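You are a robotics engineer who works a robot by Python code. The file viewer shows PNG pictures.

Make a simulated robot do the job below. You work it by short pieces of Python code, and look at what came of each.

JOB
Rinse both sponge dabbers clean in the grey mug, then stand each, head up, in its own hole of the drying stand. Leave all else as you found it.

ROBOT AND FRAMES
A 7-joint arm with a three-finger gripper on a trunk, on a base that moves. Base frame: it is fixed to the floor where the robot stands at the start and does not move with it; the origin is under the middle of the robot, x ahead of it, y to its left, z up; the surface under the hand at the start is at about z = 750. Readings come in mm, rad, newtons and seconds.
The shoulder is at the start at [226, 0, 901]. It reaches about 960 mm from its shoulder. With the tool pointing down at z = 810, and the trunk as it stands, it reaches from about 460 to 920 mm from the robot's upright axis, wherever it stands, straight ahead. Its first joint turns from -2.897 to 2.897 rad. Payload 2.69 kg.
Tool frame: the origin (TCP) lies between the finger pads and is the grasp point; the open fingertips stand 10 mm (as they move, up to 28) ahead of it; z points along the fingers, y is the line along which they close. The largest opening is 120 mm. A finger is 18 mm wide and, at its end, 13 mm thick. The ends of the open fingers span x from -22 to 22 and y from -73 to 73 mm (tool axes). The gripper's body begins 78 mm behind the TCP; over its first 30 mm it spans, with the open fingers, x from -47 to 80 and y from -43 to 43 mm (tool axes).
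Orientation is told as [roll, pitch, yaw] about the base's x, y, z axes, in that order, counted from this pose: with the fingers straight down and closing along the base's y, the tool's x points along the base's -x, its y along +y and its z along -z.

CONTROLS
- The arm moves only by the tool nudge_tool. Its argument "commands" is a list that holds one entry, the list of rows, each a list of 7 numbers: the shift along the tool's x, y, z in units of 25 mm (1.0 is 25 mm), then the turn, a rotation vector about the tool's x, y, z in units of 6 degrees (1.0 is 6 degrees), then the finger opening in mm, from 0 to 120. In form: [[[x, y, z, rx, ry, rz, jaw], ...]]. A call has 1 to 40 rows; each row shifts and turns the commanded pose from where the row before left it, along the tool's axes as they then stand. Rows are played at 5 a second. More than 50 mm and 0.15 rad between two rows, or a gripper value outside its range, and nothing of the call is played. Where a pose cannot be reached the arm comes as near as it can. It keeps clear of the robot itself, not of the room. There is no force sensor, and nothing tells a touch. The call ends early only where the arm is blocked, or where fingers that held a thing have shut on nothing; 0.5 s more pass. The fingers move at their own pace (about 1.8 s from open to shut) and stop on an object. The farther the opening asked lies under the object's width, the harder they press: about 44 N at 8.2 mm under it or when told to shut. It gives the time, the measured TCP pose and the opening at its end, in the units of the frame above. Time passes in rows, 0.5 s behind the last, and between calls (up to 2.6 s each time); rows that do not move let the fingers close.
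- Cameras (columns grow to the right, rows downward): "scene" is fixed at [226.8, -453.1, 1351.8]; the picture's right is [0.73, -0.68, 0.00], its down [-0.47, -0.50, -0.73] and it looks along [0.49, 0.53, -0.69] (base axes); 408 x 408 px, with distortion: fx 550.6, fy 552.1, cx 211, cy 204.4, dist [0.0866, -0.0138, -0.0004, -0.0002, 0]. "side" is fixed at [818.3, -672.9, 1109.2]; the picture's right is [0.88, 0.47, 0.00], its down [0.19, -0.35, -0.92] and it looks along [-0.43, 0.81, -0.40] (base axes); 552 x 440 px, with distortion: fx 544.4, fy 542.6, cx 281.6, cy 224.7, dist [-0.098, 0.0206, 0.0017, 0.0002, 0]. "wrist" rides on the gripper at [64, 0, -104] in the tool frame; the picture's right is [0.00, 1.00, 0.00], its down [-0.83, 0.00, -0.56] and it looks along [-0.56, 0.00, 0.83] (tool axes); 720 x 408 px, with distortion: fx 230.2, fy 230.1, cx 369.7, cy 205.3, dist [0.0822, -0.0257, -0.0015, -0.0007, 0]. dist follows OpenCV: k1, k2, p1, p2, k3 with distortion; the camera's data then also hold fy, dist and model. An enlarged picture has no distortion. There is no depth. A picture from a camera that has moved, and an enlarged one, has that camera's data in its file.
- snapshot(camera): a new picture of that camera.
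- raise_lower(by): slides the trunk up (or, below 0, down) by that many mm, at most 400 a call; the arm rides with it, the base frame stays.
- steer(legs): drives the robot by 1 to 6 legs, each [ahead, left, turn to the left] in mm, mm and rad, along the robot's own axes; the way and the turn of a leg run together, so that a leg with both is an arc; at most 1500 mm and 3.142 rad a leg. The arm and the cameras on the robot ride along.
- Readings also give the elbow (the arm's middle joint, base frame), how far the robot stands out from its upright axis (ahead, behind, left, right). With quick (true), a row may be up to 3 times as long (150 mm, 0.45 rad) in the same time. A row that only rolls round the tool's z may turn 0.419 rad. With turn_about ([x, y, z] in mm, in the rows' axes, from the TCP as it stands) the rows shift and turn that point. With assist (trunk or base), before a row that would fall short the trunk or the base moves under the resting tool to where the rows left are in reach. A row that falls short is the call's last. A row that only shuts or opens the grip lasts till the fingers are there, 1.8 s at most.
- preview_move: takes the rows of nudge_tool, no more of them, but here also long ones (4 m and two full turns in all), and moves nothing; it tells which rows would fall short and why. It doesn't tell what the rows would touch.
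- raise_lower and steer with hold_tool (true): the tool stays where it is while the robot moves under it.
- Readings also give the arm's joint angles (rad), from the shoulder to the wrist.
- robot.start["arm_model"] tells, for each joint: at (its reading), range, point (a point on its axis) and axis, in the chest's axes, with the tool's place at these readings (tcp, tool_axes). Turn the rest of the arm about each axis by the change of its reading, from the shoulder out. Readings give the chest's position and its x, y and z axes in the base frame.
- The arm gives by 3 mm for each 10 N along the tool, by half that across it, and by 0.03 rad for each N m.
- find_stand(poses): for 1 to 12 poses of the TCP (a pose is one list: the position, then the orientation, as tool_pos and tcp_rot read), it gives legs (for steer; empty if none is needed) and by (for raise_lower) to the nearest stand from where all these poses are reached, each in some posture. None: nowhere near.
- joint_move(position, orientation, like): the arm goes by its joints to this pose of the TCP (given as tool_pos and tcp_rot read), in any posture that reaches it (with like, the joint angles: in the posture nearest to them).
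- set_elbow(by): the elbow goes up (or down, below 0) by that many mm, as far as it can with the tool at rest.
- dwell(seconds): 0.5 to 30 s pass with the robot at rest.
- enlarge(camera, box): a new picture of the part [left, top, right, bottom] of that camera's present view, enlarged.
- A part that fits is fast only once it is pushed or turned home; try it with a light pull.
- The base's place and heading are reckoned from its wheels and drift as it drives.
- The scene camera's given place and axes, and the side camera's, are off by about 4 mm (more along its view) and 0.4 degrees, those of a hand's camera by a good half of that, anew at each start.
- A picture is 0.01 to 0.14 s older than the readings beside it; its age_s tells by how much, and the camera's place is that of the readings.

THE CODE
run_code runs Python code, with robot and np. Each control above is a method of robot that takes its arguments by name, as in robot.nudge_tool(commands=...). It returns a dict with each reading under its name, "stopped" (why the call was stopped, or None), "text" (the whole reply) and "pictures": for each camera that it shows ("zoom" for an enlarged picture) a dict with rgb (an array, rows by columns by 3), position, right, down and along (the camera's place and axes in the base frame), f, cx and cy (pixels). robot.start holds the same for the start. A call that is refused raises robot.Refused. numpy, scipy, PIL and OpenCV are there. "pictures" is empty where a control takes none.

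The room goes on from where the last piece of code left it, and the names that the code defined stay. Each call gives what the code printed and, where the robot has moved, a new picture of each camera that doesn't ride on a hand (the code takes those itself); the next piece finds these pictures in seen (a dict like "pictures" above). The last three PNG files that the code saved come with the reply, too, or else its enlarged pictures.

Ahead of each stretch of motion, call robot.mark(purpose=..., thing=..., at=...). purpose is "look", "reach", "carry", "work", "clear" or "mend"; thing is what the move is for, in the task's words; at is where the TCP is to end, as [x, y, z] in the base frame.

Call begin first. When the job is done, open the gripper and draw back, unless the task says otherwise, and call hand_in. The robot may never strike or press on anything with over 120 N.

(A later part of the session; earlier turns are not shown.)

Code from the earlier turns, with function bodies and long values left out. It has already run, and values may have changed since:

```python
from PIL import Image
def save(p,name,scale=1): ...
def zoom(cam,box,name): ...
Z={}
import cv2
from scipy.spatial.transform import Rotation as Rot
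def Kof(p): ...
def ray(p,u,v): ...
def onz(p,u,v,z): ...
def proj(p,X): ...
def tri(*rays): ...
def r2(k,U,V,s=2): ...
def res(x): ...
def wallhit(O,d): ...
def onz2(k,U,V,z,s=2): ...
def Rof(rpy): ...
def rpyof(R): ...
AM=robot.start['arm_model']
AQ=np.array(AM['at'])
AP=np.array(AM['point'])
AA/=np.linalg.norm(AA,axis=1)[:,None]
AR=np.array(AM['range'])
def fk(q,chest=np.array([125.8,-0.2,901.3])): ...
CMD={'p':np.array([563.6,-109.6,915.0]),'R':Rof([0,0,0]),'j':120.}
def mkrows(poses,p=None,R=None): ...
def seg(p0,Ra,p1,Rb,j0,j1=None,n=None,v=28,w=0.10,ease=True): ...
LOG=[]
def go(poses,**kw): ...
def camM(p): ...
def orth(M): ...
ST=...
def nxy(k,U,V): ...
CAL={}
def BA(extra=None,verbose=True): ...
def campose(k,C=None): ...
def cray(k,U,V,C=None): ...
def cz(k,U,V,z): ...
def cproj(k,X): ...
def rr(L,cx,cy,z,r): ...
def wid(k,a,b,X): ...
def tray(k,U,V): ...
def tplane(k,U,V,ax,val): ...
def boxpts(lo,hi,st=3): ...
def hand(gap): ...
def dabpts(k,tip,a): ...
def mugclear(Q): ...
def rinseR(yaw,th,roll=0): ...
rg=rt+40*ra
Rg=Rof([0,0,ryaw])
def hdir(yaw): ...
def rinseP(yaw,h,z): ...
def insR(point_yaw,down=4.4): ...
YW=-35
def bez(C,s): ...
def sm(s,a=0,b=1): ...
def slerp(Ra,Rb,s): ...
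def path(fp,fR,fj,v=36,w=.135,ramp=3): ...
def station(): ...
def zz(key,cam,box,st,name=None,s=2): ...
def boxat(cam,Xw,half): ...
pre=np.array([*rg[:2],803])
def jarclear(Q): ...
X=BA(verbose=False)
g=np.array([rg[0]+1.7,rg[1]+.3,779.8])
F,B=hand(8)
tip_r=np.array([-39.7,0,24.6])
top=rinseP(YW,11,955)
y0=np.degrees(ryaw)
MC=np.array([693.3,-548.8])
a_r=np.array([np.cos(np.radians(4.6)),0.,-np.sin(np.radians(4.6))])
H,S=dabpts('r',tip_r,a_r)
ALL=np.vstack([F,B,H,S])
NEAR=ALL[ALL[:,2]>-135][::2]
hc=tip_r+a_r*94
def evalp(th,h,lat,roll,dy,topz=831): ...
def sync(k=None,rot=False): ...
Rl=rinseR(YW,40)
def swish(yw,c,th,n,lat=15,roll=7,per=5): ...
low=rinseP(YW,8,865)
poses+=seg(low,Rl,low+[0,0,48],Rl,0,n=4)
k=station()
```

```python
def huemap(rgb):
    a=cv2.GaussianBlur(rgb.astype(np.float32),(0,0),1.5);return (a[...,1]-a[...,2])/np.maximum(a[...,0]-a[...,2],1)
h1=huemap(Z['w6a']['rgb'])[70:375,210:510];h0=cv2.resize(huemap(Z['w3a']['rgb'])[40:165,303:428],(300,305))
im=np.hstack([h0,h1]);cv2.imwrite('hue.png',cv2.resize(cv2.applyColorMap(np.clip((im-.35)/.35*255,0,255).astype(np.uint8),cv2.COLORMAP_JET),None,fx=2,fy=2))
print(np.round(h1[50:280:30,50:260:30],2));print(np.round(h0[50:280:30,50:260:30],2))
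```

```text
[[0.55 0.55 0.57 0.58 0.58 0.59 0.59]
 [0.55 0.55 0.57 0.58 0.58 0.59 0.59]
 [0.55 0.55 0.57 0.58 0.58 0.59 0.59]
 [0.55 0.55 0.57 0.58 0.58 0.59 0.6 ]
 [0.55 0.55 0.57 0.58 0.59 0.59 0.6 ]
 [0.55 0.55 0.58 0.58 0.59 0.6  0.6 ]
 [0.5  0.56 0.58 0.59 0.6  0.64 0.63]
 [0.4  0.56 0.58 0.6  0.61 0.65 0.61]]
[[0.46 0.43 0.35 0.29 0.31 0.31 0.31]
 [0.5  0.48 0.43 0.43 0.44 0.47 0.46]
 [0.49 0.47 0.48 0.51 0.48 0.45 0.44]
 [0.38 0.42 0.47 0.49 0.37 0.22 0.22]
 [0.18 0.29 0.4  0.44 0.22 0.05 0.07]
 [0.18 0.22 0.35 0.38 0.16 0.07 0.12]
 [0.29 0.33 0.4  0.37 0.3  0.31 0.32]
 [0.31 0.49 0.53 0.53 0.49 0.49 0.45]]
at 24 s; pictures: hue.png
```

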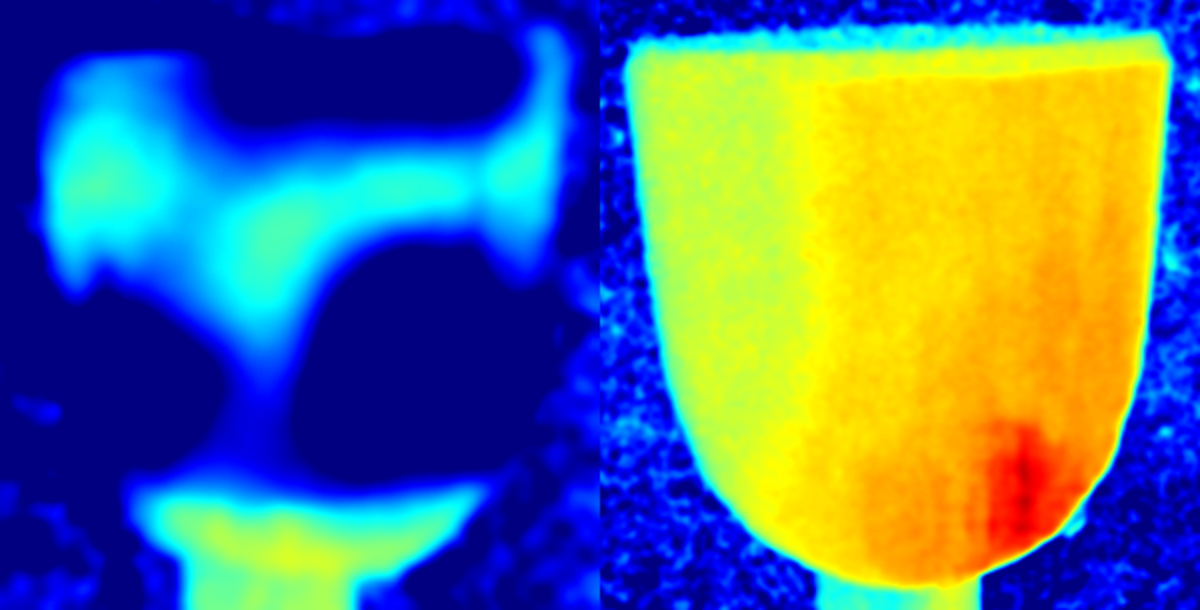

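```python
ims=[]
for i in range(4):
    robot.dwell(seconds=0.8)
    ims.append(robot.enlarge(camera='wrist',box=[270,0,470,140])['pictures']['zoom']['rgb'])
Image.fromarray(np.vstack([np.hstack(ims[:2]),np.hstack(ims[2:])])).save('z1.png')
def ik(q,p,R,chest):
    q=q.copy()
    for it in range(60):
        p1,R1,pts=fk(q,chest);e=np.r_[(p-p1)/300,Rot.from_matrix(R@R1.T).as_rotvec()]
        if np.linalg.norm(e)<1e-4:break
        J=np.zeros((6,7))
        for i in range(7):
            dq=q.copy();dq[i]+=1e-5;p2,R2,_=fk(dq,chest);J[:,i]=np.r_[(p2-p1)/300,Rot.from_matrix(R2@R1.T).as_rotvec()]/1e-5
        q=np.clip(q+J.T@np.linalg.solve(J@J.T+1e-3*np.eye(6),e),AR[:,0],AR[:,1])
    return q,np.linalg.norm(e),pts
def sim(poses,every=2):
    L=LOG[-1][1];q=np.array(L['joint angles']);ch=np.array(L['chest position'])
    for i,(p,R,j) in enumerate(poses):
        q,e,pts=ik(q,p,R,ch)
        if i%every==0 or i==len(poses)-1:print(i,np.round(p),np.round(q,2),round(e,3),'elb',np.round(pts[3]),'wr',np.round(pts[5]))
Ri=insR(-85,4.6);p0=CMD['p'].copy();Ra=CMD['R'].copy()
hov=X['holeR']+[0,0,14]-Ri@tip_r;print(hov,Ri@a_r)
poses=path(lambda s:bez([p0,p0+[0,0,130],p0+[10,60,150],hov+[0,-20,150],hov],s),lambda s:slerp(Ra,Ri,sm(s,.16,.9)),lambda s:0,v=40,w=.14)
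print(len(poses),[round(jarclear(ALL@R.T+p)) for p,R,j in poses],[round(mugclear(ALL@R.T+p)) for p,R,j in poses]);sim(poses)
print(robot.preview_move(commands=[mkrows(poses)])['text'])
```

```text
[ 806.832 -155.83   847.33 ] [0. 0. 1.]
26 [370, 383, 388, 387, 385, 378, 368, 357, 346, 335, 323, 307, 289, 266, 242, 218, 194, 170, 147, 124, 101, 78, 63, 63, 59, 60] [29, 33, 47, 59, 67, 75, 83, 91, 99, 106, 111, 118, 125, 132, 141, 150, 161, 173, 186, 201, 219, 242, 268, 289, 298, 301]
0 [ 700. -553.  926.] [0.26 1.83 1.35 1.29 1.95 1.44 2.2 ] 0.0 elb [ 551. -121. 1001.] wr [ 576. -466. 1107.]
2 [ 704. -536.  989.] [0.25 1.91 1.28 1.21 1.88 1.5  2.27] 0.0 elb [ 542. -117. 1030.] wr [ 581. -449. 1170.]
4 [ 712. -503. 1013.] [0.19 1.9  1.16 1.16 1.76 1.55 2.18] 0.0 elb [ 549.  -96. 1031.] wr [ 619. -405. 1206.]
6 [ 719. -476. 1020.] [0.13 1.86 1.07 1.13 1.66 1.58 2.04] 0.0 elb [ 559.  -75. 1020.] wr [ 657. -362. 1216.]
8 [ 727. -449. 1022.] [0.06 1.8  0.98 1.14 1.57 1.58 1.89] 0.0 elb [ 569.  -50. 1001.] wr [ 692. -316. 1213.]
10 [ 734. -421. 1020.] [-0.02  1.72  0.89  1.17  1.49  1.57  1.72] 0.0 elb [579. -22. 976.] wr [ 723. -268. 1199.]
12 [ 743. -392. 1015.] [-0.1   1.62  0.82  1.23  1.42  1.54  1.55] 0.0 elb [584.   8. 944.] wr [ 749. -218. 1174.]
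14 [ 751. -361. 1008.] [-0.18  1.51  0.77  1.3   1.36  1.48  1.37] 0.0 elb [585.  38. 906.] wr [ 768. -167. 1141.]
16 [ 761. -328.  998.] [-0.26  1.39  0.72  1.38  1.31  1.42  1.2 ] 0.0 elb [579.  68. 864.] wr [ 779. -117. 1101.]
18 [ 771. -291.  983.] [-0.34  1.26  0.69  1.46  1.28  1.35  1.02] 0.0 elb [564.  95. 818.] wr [ 783.  -67. 1056.]
20 [ 783. -247.  961.] [-0.43  1.12  0.67  1.54  1.26  1.28  0.86] 0.0 elb [540. 120. 770.] wr [ 781.  -16. 1003.]
22 [ 799. -191.  916.] [-0.53  0.97  0.67  1.58  1.24  1.26  0.78] 0.0 elb [506. 140. 720.] wr [779.  43. 936.]
24 [ 807. -158.  860.] [-0.58  0.88  0.67  1.54  1.23  1.32  0.9 ] 0.0 elb [484. 144. 693.] wr [786.  75. 879.]
25 [ 807. -156.  847.] [-0.59  0.86  0.68  1.53  1.23  1.32  0.92] 0.0 elb [479. 143. 687.] wr [786.  78. 866.]
every row is in reach
at 27 s; pictures: scene, side, z1.png
```

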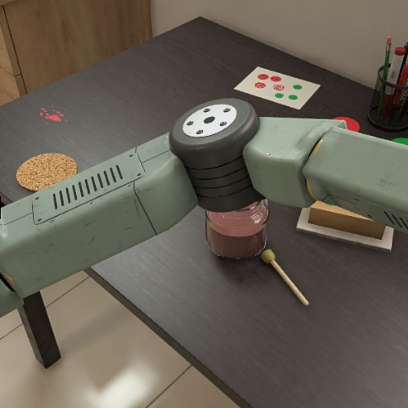

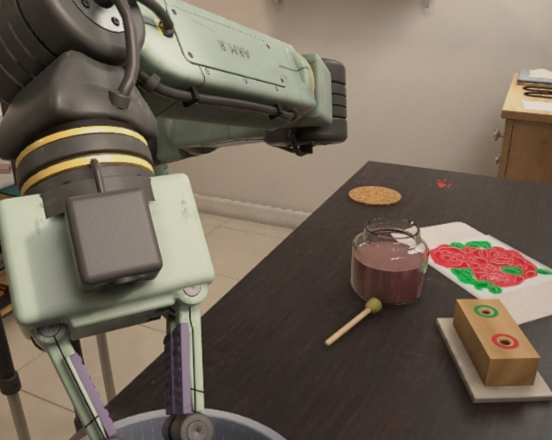

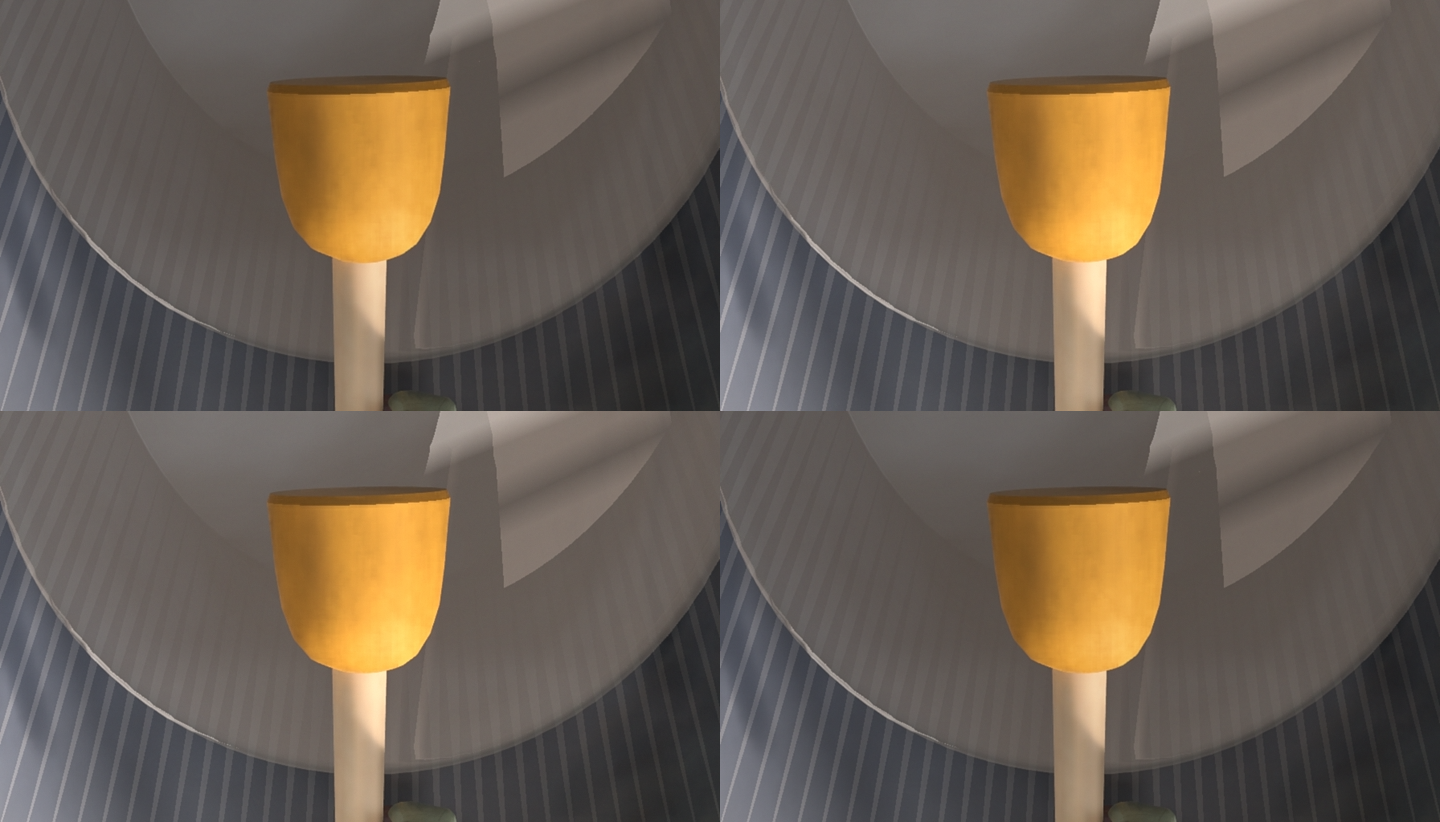

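```python
def fkJ(q,chest):
    R=np.eye(3);t=np.zeros(3);pts=[];ax=[]
    for i in range(7):
        pts.append(R@AP[i]+t+chest);ax.append(R@AA[i])
        Ri=Rot.from_rotvec(AA[i]*(q[i]-AQ[i])).as_matrix()
        t=R@(AP[i]-Ri@AP[i])+t;R=R@Ri
    p=R@np.array(AM['tcp'])+t+chest;pts=np.array(pts);ax=np.array(ax)
    return p,R@np.array(AM['tool_axes']).T,pts,np.vstack([np.cross(ax,p-pts).T/300,ax.T])
CH=np.array([125.8,-.2,901.3])
def ik(q,p,R,chest=CH,qn=None,kn=0):
    q=q.copy()
    if kn:
        J=fkJ(q,chest)[3];q=q+kn*(np.eye(7)-np.linalg.pinv(J)@J)@(qn-q)
    for it in range(60):
        p1,R1,pts,J=fkJ(q,chest);e=np.r_[(p-p1)/300,Rot.from_matrix(R@R1.T).as_rotvec()]
        if np.linalg.norm(e)<1e-4:break
        q=np.clip(q+J.T@np.linalg.solve(J@J.T+1e-3*np.eye(6),e),AR[:,0],AR[:,1])
    return q,np.linalg.norm(e),pts
I0=Rof([0,0,0]);pl=np.array([620.,-370,1005])
m1=seg([563.6,-109.6,915],I0,pl,I0,0)
m2=path(lambda s:bez([pl,[610,-120,985],[*rg[:2],960],pre],s),lambda s:slerp(I0,Rg,sm(s,0,.85)),lambda s:0)
m3=[(g,Rg,0)]*5
m4=path(lambda s:bez([g,g+[-25,15,170],[580,-110,1010],top+[-25,50,75],top],s),lambda s:rinseR(y0+(YW-y0)*sm(s,.16,.88),43*sm(s,.3,.92)),lambda s:0,v=42,w=.14)
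m5=seg(top,rinseR(YW,43),ST[5]['p'],Rl,0,n=6)
m6=swish(YW,low,40,7)+seg(low,Rl,low+[0,0,48],Rl,0,n=4)
qs=[AQ]+[np.array(L[1]['joint angles']) for L in LOG]
for i,m in enumerate([m1,m2,m3,m4,m5,m6]):
    print('real',qs[i+1])
    for kn,qn in((0,None),(.1,AQ),(.1,AR.mean(1))):
        q=qs[i]
        for p,R,j in m:q,e,pts=ik(q,p,R,CH,qn,kn)
        print('   ',kn,q)
```

```text
real [0.058 2.114 1.358 1.18  1.115 1.943 1.758]
    0 [0.055 2.13  1.378 1.177 1.096 1.932 1.766]
    0.1 [0.059 2.114 1.356 1.177 1.118 1.947 1.758]
    0.1 [0.078 2.05  1.266 1.177 1.205 2.007 1.729]
real [-1.265  1.834  1.318  2.152  1.21   1.628  0.735]
    0 [-1.28   1.895  1.344  2.15   1.178  1.575  0.76 ]
    0.1 [-1.279  1.89   1.342  2.15   1.18   1.579  0.758]
    0.1 [-1.182  1.587  1.185  2.15   1.338  1.882  0.66 ]
real [-1.262  1.808  1.368  2.168  1.258  1.599  0.733]
    0 [-1.262  1.811  1.366  2.168  1.258  1.6    0.732]
    0.1 [-1.262  1.812  1.367  2.168  1.257  1.599  0.732]
    0.1 [-1.252  1.768  1.345  2.168  1.281  1.642  0.719]
real [0.241 1.861 1.335 1.302 1.958 1.431 2.192]
    0 [0.234 1.991 1.501 1.284 1.797 1.311 2.157]
    0.1 [0.234 1.99  1.5   1.284 1.798 1.311 2.158]
    0.1 [0.233 2.022 1.542 1.284 1.757 1.28  2.151]
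real [0.236 1.751 1.405 1.358 2.014 1.388 2.133]
    0 [0.235 1.755 1.412 1.358 2.009 1.381 2.13 ]
    0.1 [0.227 1.824 1.496 1.358 1.929 1.317 2.103]
    0.1 [0.225 1.894 1.582 1.358 1.85  1.251 2.08 ]
real [0.251 1.813 1.361 1.307 1.957 1.429 2.18 ]
    0 [0.249 1.813 1.362 1.31  1.961 1.43  2.179]
    0.1 [0.233 1.918 1.495 1.31  1.83  1.33  2.145]
    0.1 [0.232 2.019 1.627 1.31  1.704 1.231 2.125]
at 27 s; pictures: none, as the robot has not moved
```

```python
def manifold(q,p,R,ch=CH,n=60,st=.08):
    out=[]
    q,e,_=ik(q,p,R,ch)
    for sg in(1,-1):
        qq=q.copy();prev=None
        for i in range(n):
            J=fkJ(qq,ch)[3];nv=np.linalg.svd(J)[2][-1]
            if prev is None:nv*=sg*np.sign(nv[2])
            elif nv@prev<0:nv=-nv
            prev=nv;q2=qq+st*nv
            if np.any(q2<AR[:,0])or np.any(q2>AR[:,1]):break
            qq,e,pts=ik(q2,p,R,ch);out.append((sg*(i+1),qq,pts))
    return sorted(out,key=lambda a:a[0])
up=CMD['p']+[0,0,75]
hi=hov+[0,0,45]
M=manifold(np.array([-.59,.86,.68,1.53,1.23,1.32,.92]),hi,Ri)
for i,q,pts in M[::3]:
    if i>0:print(i,q,np.round(pts[3]))
qa=ik(qs[-1],up,CMD['R'])[0];print(qa)
```

```text
2 [-0.639  0.978  0.76   1.539  1.138  1.252  0.872] [492. 167. 721.]
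5 [-0.718  1.052  0.905  1.539  1.017  1.165  0.923] [488. 192. 742.]
8 [-0.782  1.135  1.038  1.539  0.885  1.082  0.988] [484. 213. 766.]
11 [-0.831  1.225  1.16   1.539  0.741  1.01   1.067] [481. 232. 792.]
14 [-0.866  1.316  1.272  1.539  0.589  0.949  1.16 ] [479. 245. 821.]
17 [-0.89   1.408  1.374  1.539  0.43   0.903  1.263] [477. 255. 850.]
20 [-0.903  1.498  1.47   1.539  0.266  0.872  1.373] [476. 260. 879.]
23 [-0.908  1.587  1.562  1.539  0.099  0.856  1.488] [475. 262. 907.]
26 [-0.905  1.674  1.653  1.539 -0.068  0.855  1.605] [475. 260. 936.]
29 [-0.894  1.762  1.746  1.539 -0.234  0.868  1.72 ] [475. 254. 964.]
32 [-0.873  1.85   1.844  1.539 -0.398  0.896  1.831] [476. 245. 991.]
35 [-0.842  1.938  1.949  1.539 -0.557  0.939  1.934] [ 477.  232. 1018.]
38 [-0.798  2.024  2.065  1.539 -0.708  0.995  2.028] [ 479.  215. 1044.]
41 [-0.74   2.106  2.193  1.539 -0.849  1.063  2.108] [ 482.  195. 1067.]
[0.307 1.914 1.307 1.157 1.893 1.494 2.283]
at 27 s; pictures: none, as the robot has not moved
```

```python
up=CMD['p']+[0,0,70];qa=ik(qs[-1],up,CMD['R'])[0]
hi=hov+[0,0,40]
qb=ik(np.array([-0.885,1.81,1.8,1.54,-0.32,0.88,1.78]),hi,Ri)[0];print(qb)
jp=[]
for s in np.linspace(0,1,21):
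    p,R,pts,_=fkJ(qa+s*(qb-qa),CH);Q=ALL@R.T+p;jp.append((p,R,0))
    print(round(s,2),np.round(p),np.round(R[:,2],2),np.round(R[:,0],2),'mug',round(mugclear(Q)),'jar',round(jarclear(Q)),'low',round(Q[:,2].min()),'xmax',round(Q[:,0].max()),np.round(pts[3]))
sim(jp,5)
```

```text
[-0.883  1.801  1.802  1.54  -0.319  0.88   1.787]
0.0 [ 700. -553.  983.] [ 0.53 -0.37 -0.77] [-0.63  0.44 -0.64] mug 52 jar 401 low 919 xmax 741 [ 537. -133. 1029.]
0.05 [ 707. -537.  961.] [ 0.45 -0.37 -0.81] [-0.7   0.42 -0.58] mug 29 jar 381 low 900 xmax 749 [ 545. -115. 1026.]
0.1 [ 712. -520.  941.] [ 0.38 -0.38 -0.85] [-0.76  0.39 -0.51] mug 8 jar 358 low 883 xmax 754 [ 552.  -96. 1024.]
0.15 [ 716. -502.  922.] [ 0.3  -0.38 -0.87] [-0.82  0.36 -0.44] mug 0 jar 335 low 868 xmax 758 [ 558.  -77. 1021.]
0.2 [ 719. -483.  906.] [ 0.22 -0.4  -0.89] [-0.88  0.31 -0.36] mug 0 jar 312 low 856 xmax 761 [ 563.  -57. 1018.]
0.25 [ 720. -465.  891.] [ 0.14 -0.42 -0.9 ] [-0.93  0.27 -0.27] mug 0 jar 290 low 848 xmax 764 [ 567.  -37. 1016.]
0.3 [ 720. -446.  879.] [ 0.06 -0.44 -0.9 ] [-0.96  0.21 -0.17] mug 9 jar 268 low 842 xmax 776 [ 569.  -17. 1013.]
0.35 [ 721. -428.  870.] [-0.01 -0.47 -0.88] [-0.99  0.15 -0.07] mug 26 jar 247 low 837 xmax 788 [ 571.    3. 1010.]
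0.4 [ 721. -410.  863.] [-0.08 -0.51 -0.86] [-0.99  0.09  0.04] mug 43 jar 227 low 830 xmax 802 [ 571.   24. 1008.]
0.45 [ 721. -392.  858.] [-0.14 -0.55 -0.82] [-0.99  0.03  0.15] mug 60 jar 208 low 823 xmax 818 [ 569.   44. 1005.]
0.5 [ 722. -375.  855.] [-0.19 -0.6  -0.78] [-0.97 -0.03  0.26] mug 76 jar 190 low 819 xmax 839 [ 567.   65. 1002.]
0.55 [ 724. -357.  854.] [-0.23 -0.65 -0.73] [-0.93 -0.09  0.37] mug 92 jar 171 low 817 xmax 857 [ 563.   85. 1000.]
0.6 [ 727. -340.  856.] [-0.25 -0.7  -0.67] [-0.87 -0.14  0.48] mug 103 jar 152 low 817 xmax 871 [558. 105. 997.]
0.65 [ 732. -322.  858.] [-0.26 -0.76 -0.6 ] [-0.79 -0.18  0.58] mug 116 jar 133 low 817 xmax 881 [552. 125. 994.]
0.7 [ 739. -303.  862.] [-0.26 -0.81 -0.53] [-0.71 -0.21  0.68] mug 132 jar 115 low 819 xmax 887 [545. 145. 992.]
0.75 [ 747. -283.  866.] [-0.24 -0.86 -0.45] [-0.6  -0.23  0.76] mug 151 jar 99 low 823 xmax 889 [536. 164. 989.]
0.8 [ 756. -262.  871.] [-0.2  -0.91 -0.37] [-0.49 -0.24  0.84] mug 174 jar 86 low 827 xmax 887 [526. 182. 986.]
0.85 [ 768. -239.  876.] [-0.15 -0.94 -0.3 ] [-0.37 -0.22  0.9 ] mug 201 jar 77 low 832 xmax 880 [515. 200. 984.]
0.9 [ 780. -214.  881.] [-0.08 -0.97 -0.22] [-0.24 -0.19  0.95] mug 233 jar 71 low 837 xmax 869 [503. 218. 981.]
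0.95 [ 793. -186.  885.] [-0.   -0.99 -0.15] [-0.12 -0.15  0.98] mug 268 jar 67 low 842 xmax 855 [490. 234. 978.]
1.0 [ 807. -156.  887.] [ 0.09 -0.99 -0.08] [ 0.01 -0.08  1.  ] mug 302 jar 67 low 846 xmax 845 [476. 250. 976.]
0 [ 700. -553.  983.] [0.3  1.91 1.31 1.17 1.9  1.49 2.28] 0.0 elb [ 537. -133. 1028.] wr [ 576. -467. 1163.]
5 [ 720. -465.  891.] [0.06 1.68 1.16 1.26 1.63 1.55 2.14] 0.0 elb [579. -56. 954.] wr [ 687. -367. 1103.]
10 [ 722. -375.  855.] [-0.17  1.44  1.01  1.35  1.38  1.57  1.83] 0.0 elb [585.  30. 872.] wr [ 767. -234. 1039.]
15 [ 747. -283.  866.] [-0.41  1.21  0.89  1.45  1.18  1.47  1.39] 0.0 elb [552. 110. 793.] wr [802. -81. 972.]
20 [ 807. -156.  887.] [-0.66  0.99  0.8   1.54  1.11  1.23  0.89] 0.0 elb [489. 173. 724.] wr [786.  78. 906.]
at 27 s; pictures: none, as the robot has not moved
```

```python
gt=X['gtip'].copy();gn=X['gneck'].copy();ga=(gn-gt)/np.linalg.norm(gn-gt);gyaw=np.degrees(np.arctan2(-ga[1],-ga[0]))%360;gg=gt+39*ga;print(gt,ga,gyaw,gg)
def sim(poses,every=2,q=None):
    L=LOG[-1][1];q=np.array(L['joint angles']) if q is None else q;ch=np.array(L['chest position'])
    for i,(p,R,j) in enumerate(poses):
        q,e,pts=ik(q,p,R,ch)
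        if i%every==0 or i==len(poses)-1:print(i,np.round(p),np.round(q,2),round(e,3),'elb',np.round(pts[3]),'wr',np.round(pts[5]))
    return q
for PY in(10,25):
    Ri=insR(PY,4.6);p0=CMD['p'].copy();hov=X['holeR']+[0,0,12]-Ri@tip_r
    poses=path(lambda s:bez([p0,p0+[0,0,130],p0+[0,70,130],hov+[-30,-30,130],hov],s),lambda s:rinseR(YW+(PY+180-YW)*sm(s,.14,.85),40-125.4*sm(s,.14,.95)),lambda s:0,v=40,w=.145)
    print(PY,len(poses),min(round(jarclear(ALL@R.T+p)) for p,R,j in poses),min(round(mugclear(ALL@R.T+p)) for p,R,j in poses));q=sim(poses,4)
    print(robot.preview_move(commands=[mkrows(poses[-1::-2][::-1])])['text'])
```

```text
[ 630.354 -212.796  753.343] [0.23  0.972 0.05 ] 256.6896136808865 [ 639.322 -174.891  755.3  ]
10 37 56 28
0 [ 700. -553.  926.] [0.26 1.83 1.35 1.29 1.95 1.44 2.2 ] 0.0 elb [ 551. -121. 1001.] wr [ 576. -466. 1107.]
4 [ 703. -517. 1000.] [0.4  1.98 1.35 0.97 1.85 1.71 2.12] 0.0 elb [ 514. -159. 1051.] wr [ 584. -481. 1200.]
8 [ 708. -487. 1009.] [0.83 2.04 1.51 0.1  1.9  1.9  2.09] 0.019 elb [ 442. -239. 1065.] wr [ 631. -500. 1231.]
12 [ 713. -457. 1010.] [1.03 2.02 1.89 0.03 1.58 2.01 1.86] 0.143 elb [ 459. -204. 1088.] wr [ 656. -451. 1264.]
16 [ 718. -426. 1007.] [0.64 2.06 1.61 0.04 1.35 1.99 1.11] 0.0 elb [ 461. -218. 1069.] wr [ 729. -390. 1239.]
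20 [ 725. -392. 1000.] [ 2.86 -1.15 -2.44  1.47 -1.43 -1.95  3.  ] 1.065 elb [558.  71. 779.] wr [ 791. -101.  996.]
24 [ 733. -354.  988.] [ 2.86 -1.15 -2.45  1.75 -1.1  -1.88  2.61] 0.745 elb [558.  71. 779.] wr [ 704. -126. 1045.]
28 [ 743. -310.  969.] [ 2.86 -1.15 -2.34  2.   -0.6  -1.95  2.26] 0.539 elb [558.  68. 777.] wr [ 614. -171. 1042.]
32 [ 760. -248.  933.] [ 2.86 -1.15 -2.08  2.1   0.06 -2.01  2.11] 0.278 elb [557.  62. 770.] wr [ 567. -234.  977.]
36 [ 788. -181.  845.] [ 2.67 -1.04 -1.76  2.17  0.37 -1.75  2.  ] 0.0 elb [521. 110. 724.] wr [ 557. -221.  864.]
would fall short: row 6, 7, 8, 9, 10 (row 6: the arm is stretched; short by 15.0 mm and 0.314 rad; another posture of the arm reaches the last pose; with assist the robot looks for a place from which the rows are in reach)
25 39 87 28
0 [ 700. -553.  926.] [0.26 1.83 1.35 1.29 1.95 1.44 2.2 ] 0.0 elb [ 551. -121. 1001.] wr [ 576. -466. 1106.]
4 [ 703. -519.  999.] [0.39 1.98 1.35 0.98 1.86 1.71 2.11] 0.0 elb [ 515. -158. 1050.] wr [ 582. -482. 1198.]
8 [ 707. -491. 1009.] [0.84 2.04 1.51 0.12 1.92 1.89 2.08] 0.014 elb [ 437. -244. 1064.] wr [ 626. -505. 1229.]
12 [ 712. -463. 1011.] [0.57 2.09 1.69 0.44 1.4  2.01 1.4 ] 0.353 elb [ 511.  -98. 1101.] wr [ 606. -424. 1226.]
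16 [ 717. -434. 1008.] [0.67 2.06 1.62 0.03 1.41 2.01 1.11] 0.03 elb [ 484. -187. 1072.] wr [ 717. -406. 1241.]
20 [ 724. -404. 1002.] [ 2.86 -1.15 -2.42  1.43 -1.45 -2.    2.99] 1.155 elb [558.  71. 778.] wr [ 800. -102.  986.]
24 [ 731. -370.  992.] [ 2.86 -1.15 -2.44  1.68 -1.16 -1.94  2.56] 0.892 elb [558.  71. 779.] wr [ 725. -125. 1033.]
28 [ 740. -333.  978.] [ 2.86 -1.15 -2.35  1.91 -0.73 -2.01  2.18] 0.733 elb [558.  69. 777.] wr [ 646. -167. 1037.]
32 [ 752. -286.  955.] [ 2.86 -1.15 -2.15  1.98 -0.16 -2.01  1.99] 0.543 elb [557.  64. 772.] wr [ 614. -220.  989.]
36 [ 780. -201.  880.] [ 2.86 -1.13 -1.88  1.98  0.46 -2.01  2.02] 0.132 elb [553.  58. 758.] wr [ 588. -273.  900.]
38 [ 789. -186.  845.] [ 2.86 -1.09 -1.81  1.98  0.47 -2.01  1.96] 0.01 elb [545.  55. 742.] wr [ 578. -283.  864.]
would fall short: row 6, 7, 8, 9, 10 (row 6: the arm is stretched; short by 14.0 mm and 0.297 rad; another posture of the arm reaches the last pose; with assist the robot looks for a place from which the rows are in reach)
at 27 s; pictures: scene, side
```

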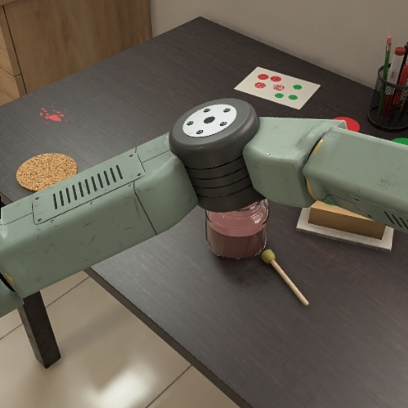

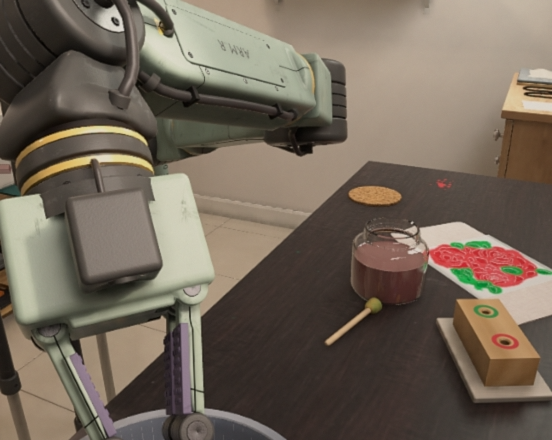

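```python
def swingtwist(Ra,Rb,sign):
    ax=np.cross(Ra[:,2],Rb[:,2]);an=np.arctan2(np.linalg.norm(ax),Ra[:,2]@Rb[:,2]);ax=ax/max(np.linalg.norm(ax),1e-9)
    T=(Rot.from_rotvec(ax*an).as_matrix()@Ra).T@Rb;tw=np.arctan2(T[1,0],T[0,0])
    if tw*sign<0:tw+=sign*2*np.pi
    print('swing',round(np.degrees(an)),'twist',round(np.degrees(tw)))
    return lambda a,b:Rot.from_rotvec(ax*an*a).as_matrix()@Ra@Rot.from_rotvec([0,0,tw*b]).as_matrix()
for PY in(5,20):
    Ri=insR(PY,4.6);p0=CMD['p'].copy();hov=X['holeR']+[0,0,12]-Ri@tip_r
    f=swingtwist(CMD['R'],Ri,-1)
    poses=path(lambda s:bez([p0,p0+[0,0,120],p0+[0,70,100],hov+[-20,-60,130],hov],s),lambda s:f(sm(s,.25,.95),sm(s,.14,.85)),lambda s:0,v=40,w=.145)
    print(PY,len(poses),min(round(jarclear(ALL@R.T+p)) for p,R,j in poses),min(round(mugclear(ALL@R.T+p)) for p,R,j in poses));q=sim(poses,4)
    print(robot.preview_move(commands=[mkrows(poses)])['text'])
for row in([1,0,0,0,0,-3.5,0],[0,0,0,0.5,0,-3.5,0]):
    try:print(robot.preview_move(commands=[[row]])['text'])
    except Exception as e:print(e)
```

```text
swing 56 twist -201
5 32 44 28
0 [ 700. -553.  926.] [0.25 1.83 1.35 1.29 1.95 1.44 2.2 ] 0.0 elb [ 551. -121. 1001.] wr [ 576. -466. 1106.]
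4 [ 705. -514.  991.] [0.19 1.89 1.24 1.29 1.9  1.53 1.91] 0.0 elb [ 551.  -98. 1025.] wr [ 580. -428. 1171.]
8 [ 711. -480.  997.] [0.11 1.87 1.19 1.42 1.98 1.59 1.32] 0.0 elb [ 560.  -72. 1018.] wr [ 570. -401. 1168.]
12 [ 718. -446.  995.] [0.05 1.82 1.16 1.56 2.12 1.66 0.72] 0.0 elb [ 569.  -49. 1003.] wr [ 556. -378. 1152.]
16 [ 726. -410.  989.] [-0.01  1.74  1.13  1.71  2.29  1.75  0.15] 0.0 elb [578. -28. 976.] wr [ 542. -356. 1125.]
20 [ 736. -368.  978.] [-0.07  1.63  1.12  1.86  2.53  1.84 -0.37] 0.0 elb [585.  -8. 936.] wr [ 531. -332. 1088.]
24 [ 748. -317.  959.] [-0.14  1.47  1.14  2.    2.82  1.91 -0.83] 0.0 elb [586.  19. 880.] wr [ 526. -303. 1035.]
28 [ 773. -226.  905.] [-0.44  1.75  1.58  2.17  2.86  1.78 -1.7 ] 0.0 elb [562. 117. 963.] wr [ 540. -242.  931.]
31 [ 787. -179.  845.] [-0.48  1.95  1.89  2.21  2.86  1.67 -2.05] 0.0 elb [ 542.  126. 1023.] wr [ 554. -199.  864.]
every row is in reach
swing 65 twist -209
20 33 78 28
0 [ 700. -553.  926.] [0.25 1.83 1.35 1.29 1.95 1.44 2.2 ] 0.0 elb [ 551. -121. 1001.] wr [ 576. -466. 1106.]
4 [ 705. -515.  991.] [0.2  1.89 1.24 1.29 1.9  1.53 1.91] 0.0 elb [ 550.  -99. 1025.] wr [ 580. -429. 1171.]
8 [ 711. -483.  997.] [0.14 1.88 1.2  1.39 1.98 1.61 1.31] 0.0 elb [ 557.  -79. 1021.] wr [ 570. -409. 1170.]
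12 [ 717. -451.  995.] [0.09 1.85 1.18 1.5  2.1  1.7  0.72] 0.0 elb [ 564.  -64. 1011.] wr [ 555. -395. 1157.]
16 [ 725. -416.  990.] [0.05 1.79 1.17 1.62 2.27 1.81 0.15] 0.0 elb [572. -52. 993.] wr [ 542. -383. 1134.]
20 [ 734. -378.  980.] [ 0.02  1.71  1.17  1.73  2.47  1.93 -0.39] 0.0 elb [579. -40. 964.] wr [ 532. -372. 1100.]
24 [ 746. -332.  964.] [-0.06  1.67  1.26  1.84  2.65  2.01 -0.95] 0.002 elb [584. -14. 949.] wr [ 529. -357. 1052.]
28 [ 765. -263.  928.] [-0.2   1.81  1.55  1.96  2.68  2.01 -1.7 ] 0.003 elb [575.  35. 986.] wr [ 542. -325.  970.]
32 [ 789. -184.  845.] [-0.33  1.78  1.8   2.05  2.83  1.98 -1.94] 0.0 elb [571.  82. 967.] wr [ 568. -265.  864.]
every row is in reach
every row is in reach
every row is in reach
at 27 s; pictures: scene, side
```

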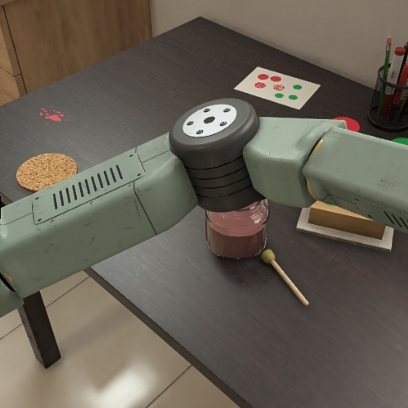

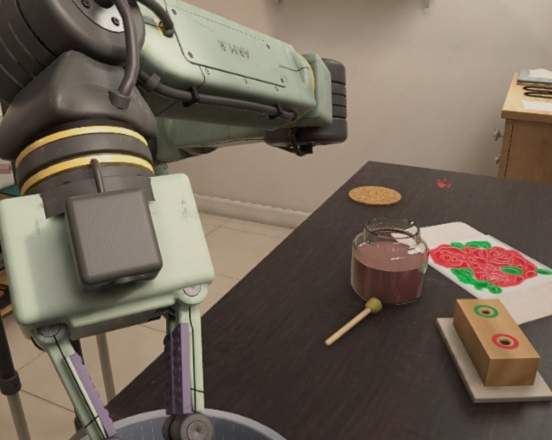

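```python
PY=13
Ri=insR(PY,4.6);p0=CMD['p'].copy();hov=X['holeR']+[0,0,12]-Ri@tip_r
f=swingtwist(CMD['R'],Ri,-1)
poses=path(lambda s:bez([p0,p0+[0,0,120],p0+[0,70,100],hov+[-15,-50,120],hov],s),lambda s:f(sm(s,.25,.93),sm(s,.14,.8)),lambda s:0,v=36,w=.142)
print(PY,len(poses),min(round(jarclear(ALL@R.T+p)) for p,R,j in poses),min(round(mugclear(ALL@R.T+p)) for p,R,j in poses));q=sim(poses+[(hov-[0,0,28],Ri,0)],3)
pv=robot.preview_move(commands=[mkrows(poses+[(hov-[0,0,28],Ri,0)])]);print(pv['text'])
if pv['text'].startswith('every'):
    robot.mark(purpose='carry',thing='red sponge dabber, to the red hole of the drying stand',at=[float(x) for x in hov-[0,0,27]])
    r=go(poses);k=station();save(ST[k]['w'],'wrist.png',2)
    zz('w7a','wrist',[270,160,470,273],k);zz('d7a','side',boxat('side',X['holeR']+[-10,0,55],80),k,'z2.png');zz('s7a','scene',boxat('scene',X['holeR']+[-10,0,55],60),k,'z3.png')
```

```text
swing 61 twist -205
13 34 63 28
0 [ 700. -553.  925.] [0.25 1.83 1.35 1.29 1.95 1.44 2.19] 0.0 elb [ 552. -121. 1000.] wr [ 576. -466. 1105.]
3 [ 703. -526.  984.] [0.22 1.89 1.27 1.27 1.9  1.51 2.07] 0.0 elb [ 548. -107. 1025.] wr [ 579. -440. 1165.]
6 [ 707. -503.  993.] [0.17 1.88 1.22 1.33 1.93 1.56 1.65] 0.0 elb [ 554.  -91. 1022.] wr [ 578. -419. 1171.]
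9 [ 711. -481.  995.] [0.13 1.86 1.19 1.41 1.99 1.6  1.21] 0.0 elb [ 560.  -76. 1017.] wr [ 570. -405. 1168.]
12 [ 716. -459.  995.] [0.09 1.83 1.17 1.49 2.08 1.66 0.77] 0.0 elb [ 565.  -64. 1008.] wr [ 560. -393. 1158.]
15 [ 721. -435.  992.] [0.06 1.79 1.15 1.58 2.2  1.73 0.35] 0.0 elb [571. -53. 994.] wr [ 550. -381. 1144.]
18 [ 727. -410.  986.] [ 0.03  1.74  1.14  1.68  2.33  1.81 -0.06] 0.0 elb [577. -43. 975.] wr [ 540. -370. 1124.]
21 [ 734. -381.  979.] [ 0.    1.66  1.13  1.77  2.5   1.89 -0.45] 0.0 elb [582. -33. 949.] wr [ 532. -358. 1098.]
24 [ 742. -348.  968.] [-0.04  1.58  1.14  1.86  2.69  1.96 -0.81] 0.0 elb [586. -19. 917.] wr [ 527. -344. 1065.]
27 [ 754. -304.  950.] [-0.13  1.54  1.24  1.97  2.86  1.99 -1.21] 0.0 elb [587.  14. 900.] wr [ 529. -323. 1016.]
30 [ 776. -224.  900.] [-0.34  1.74  1.61  2.09  2.86  1.94 -1.73] 0.0 elb [572.  85. 960.] wr [ 547. -274.  923.]
33 [ 788. -182.  845.] [-0.41  1.82  1.82  2.13  2.86  1.86 -1.95] 0.0 elb [561. 108. 981.] wr [ 559. -235.  864.]
34 [ 788. -182.  817.] [-0.37  1.83  1.91  2.12  2.86  1.85 -2.04] 0.0 elb [564.  96. 982.] wr [ 559. -235.  836.]
every row is in reach
t: 34.2
tool_pos: [789.8, -180.1, 842.5]
tcp_rot: [0.003, 1.493, -2.913]
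finger_gap: 7.8
joint angles: [-0.387, 1.904, 1.881, 2.135, 2.796, 1.824, -2.042]
elbow: [555.7, 98.5, 1005.9]
joints allow a turn about the tool's z of: [5.236, -1.047]
trunk travel left (down, up): [-478.0, 135.0]
robot x, y, heading: [0.4, 0.7, -0.005]
stands out: [821.0, 306.0, 306.0, 306.0]
chest position: [125.5, -0.7, 900.8]
chest axes: [[1.0, 0.0, 0.0], [0.0, 1.0, 0.0001], [0.0, -0.0001, 1.0]]
cmd [ 787.902 -181.885  845.33 ] [-0.     1.491 -2.915]
station 7 [ 789.638 -179.932  841.925] [-0.011  1.492 -2.927]
at 34 s; pictures: scene, side, wrist.png, z2.png, z3.png
```

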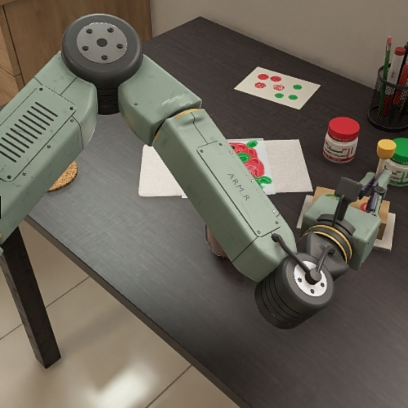

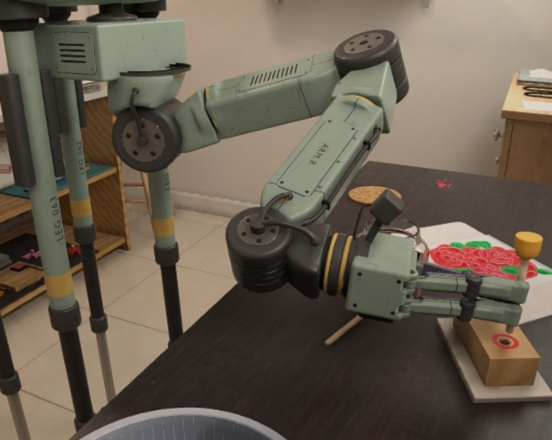

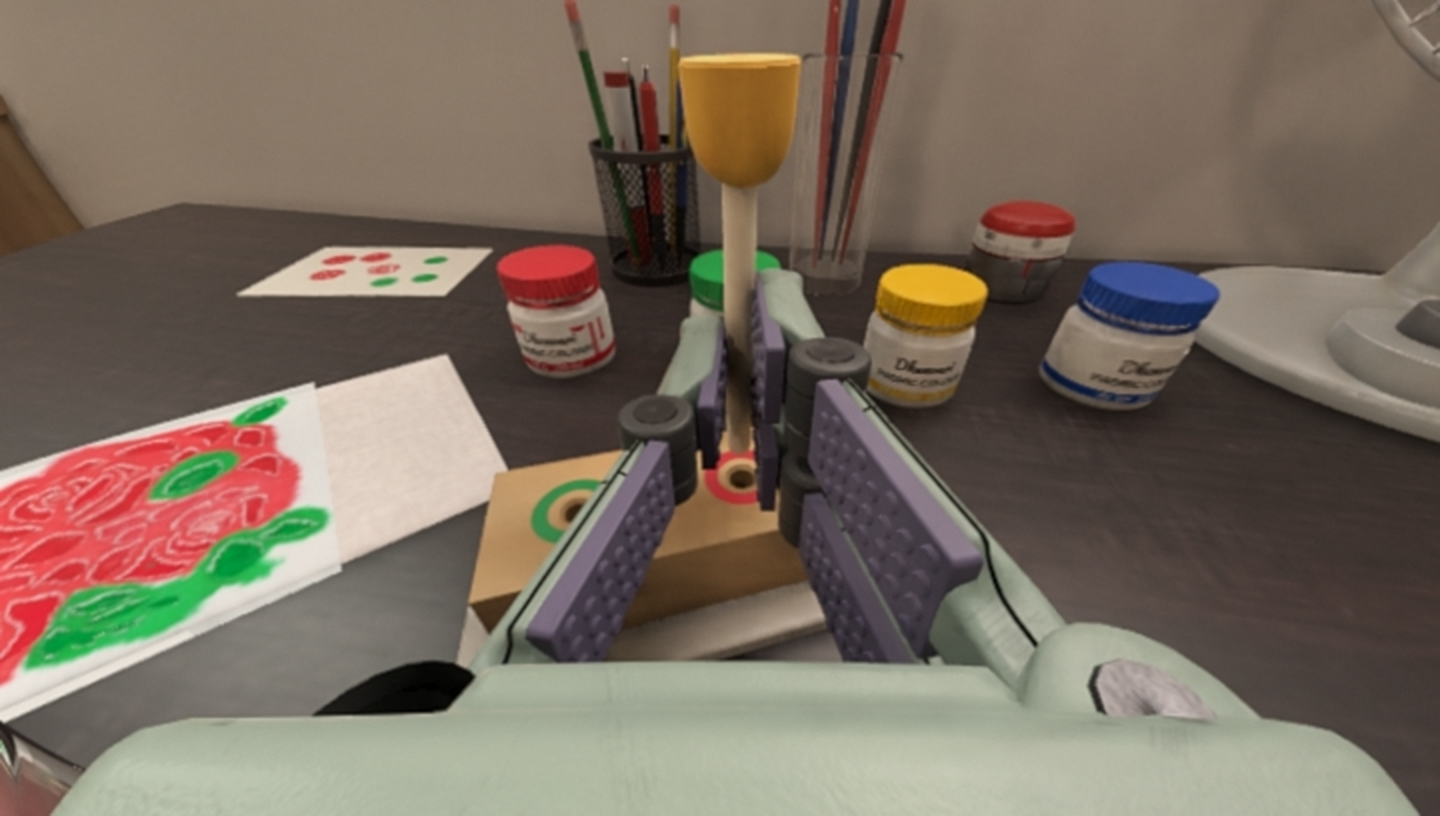

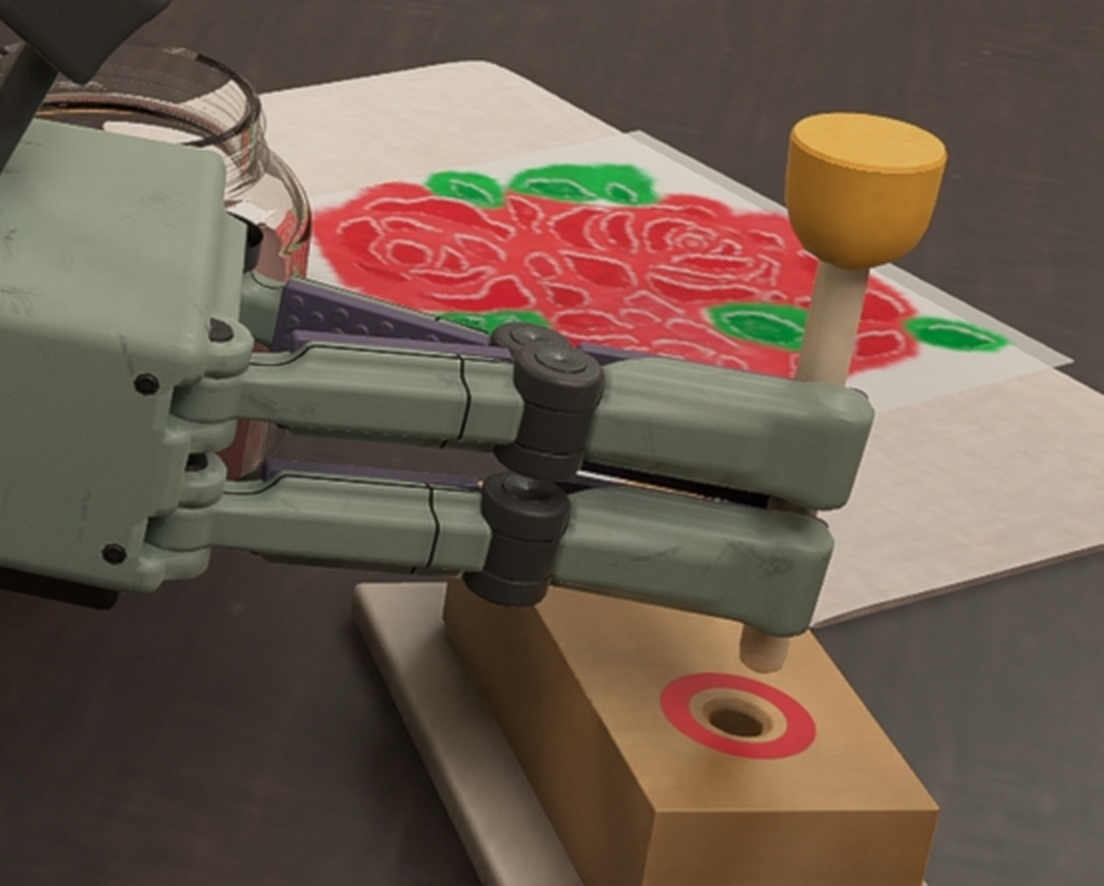

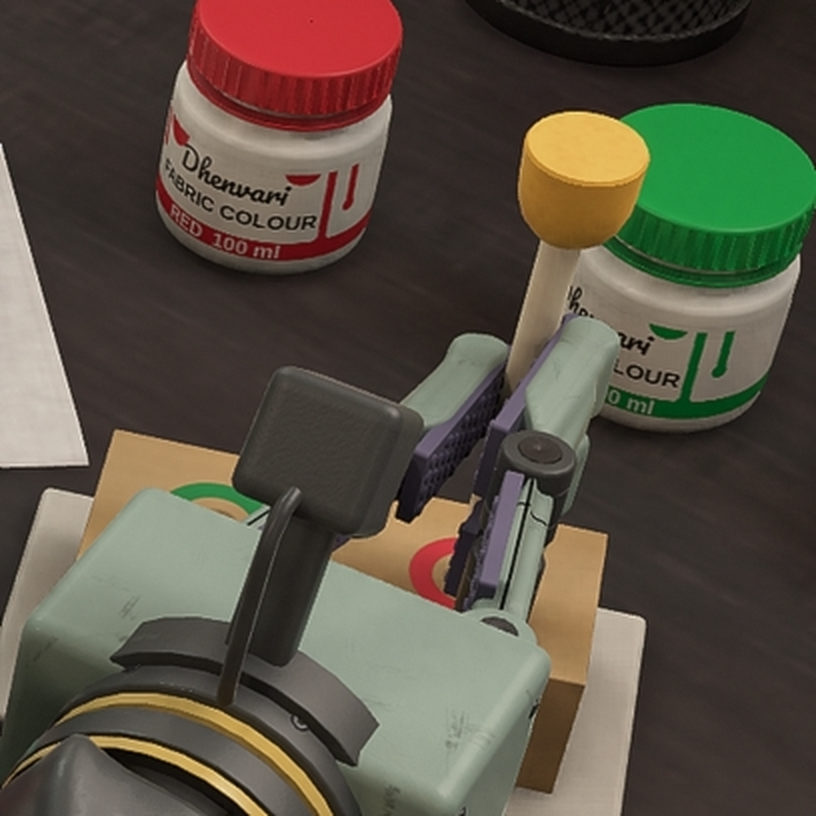

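```python
zz('w7b','wrist',[310,200,430,268],7,'z1.png');zz('d7b','side',boxat('side',X['holeR']+[0,0,8],32),7,'z2.png');zz('w7c','wrist',[100,110,400,320],7,'z3.png')
```

```text
at 34 s; pictures: z1.png, z2.png, z3.png
```

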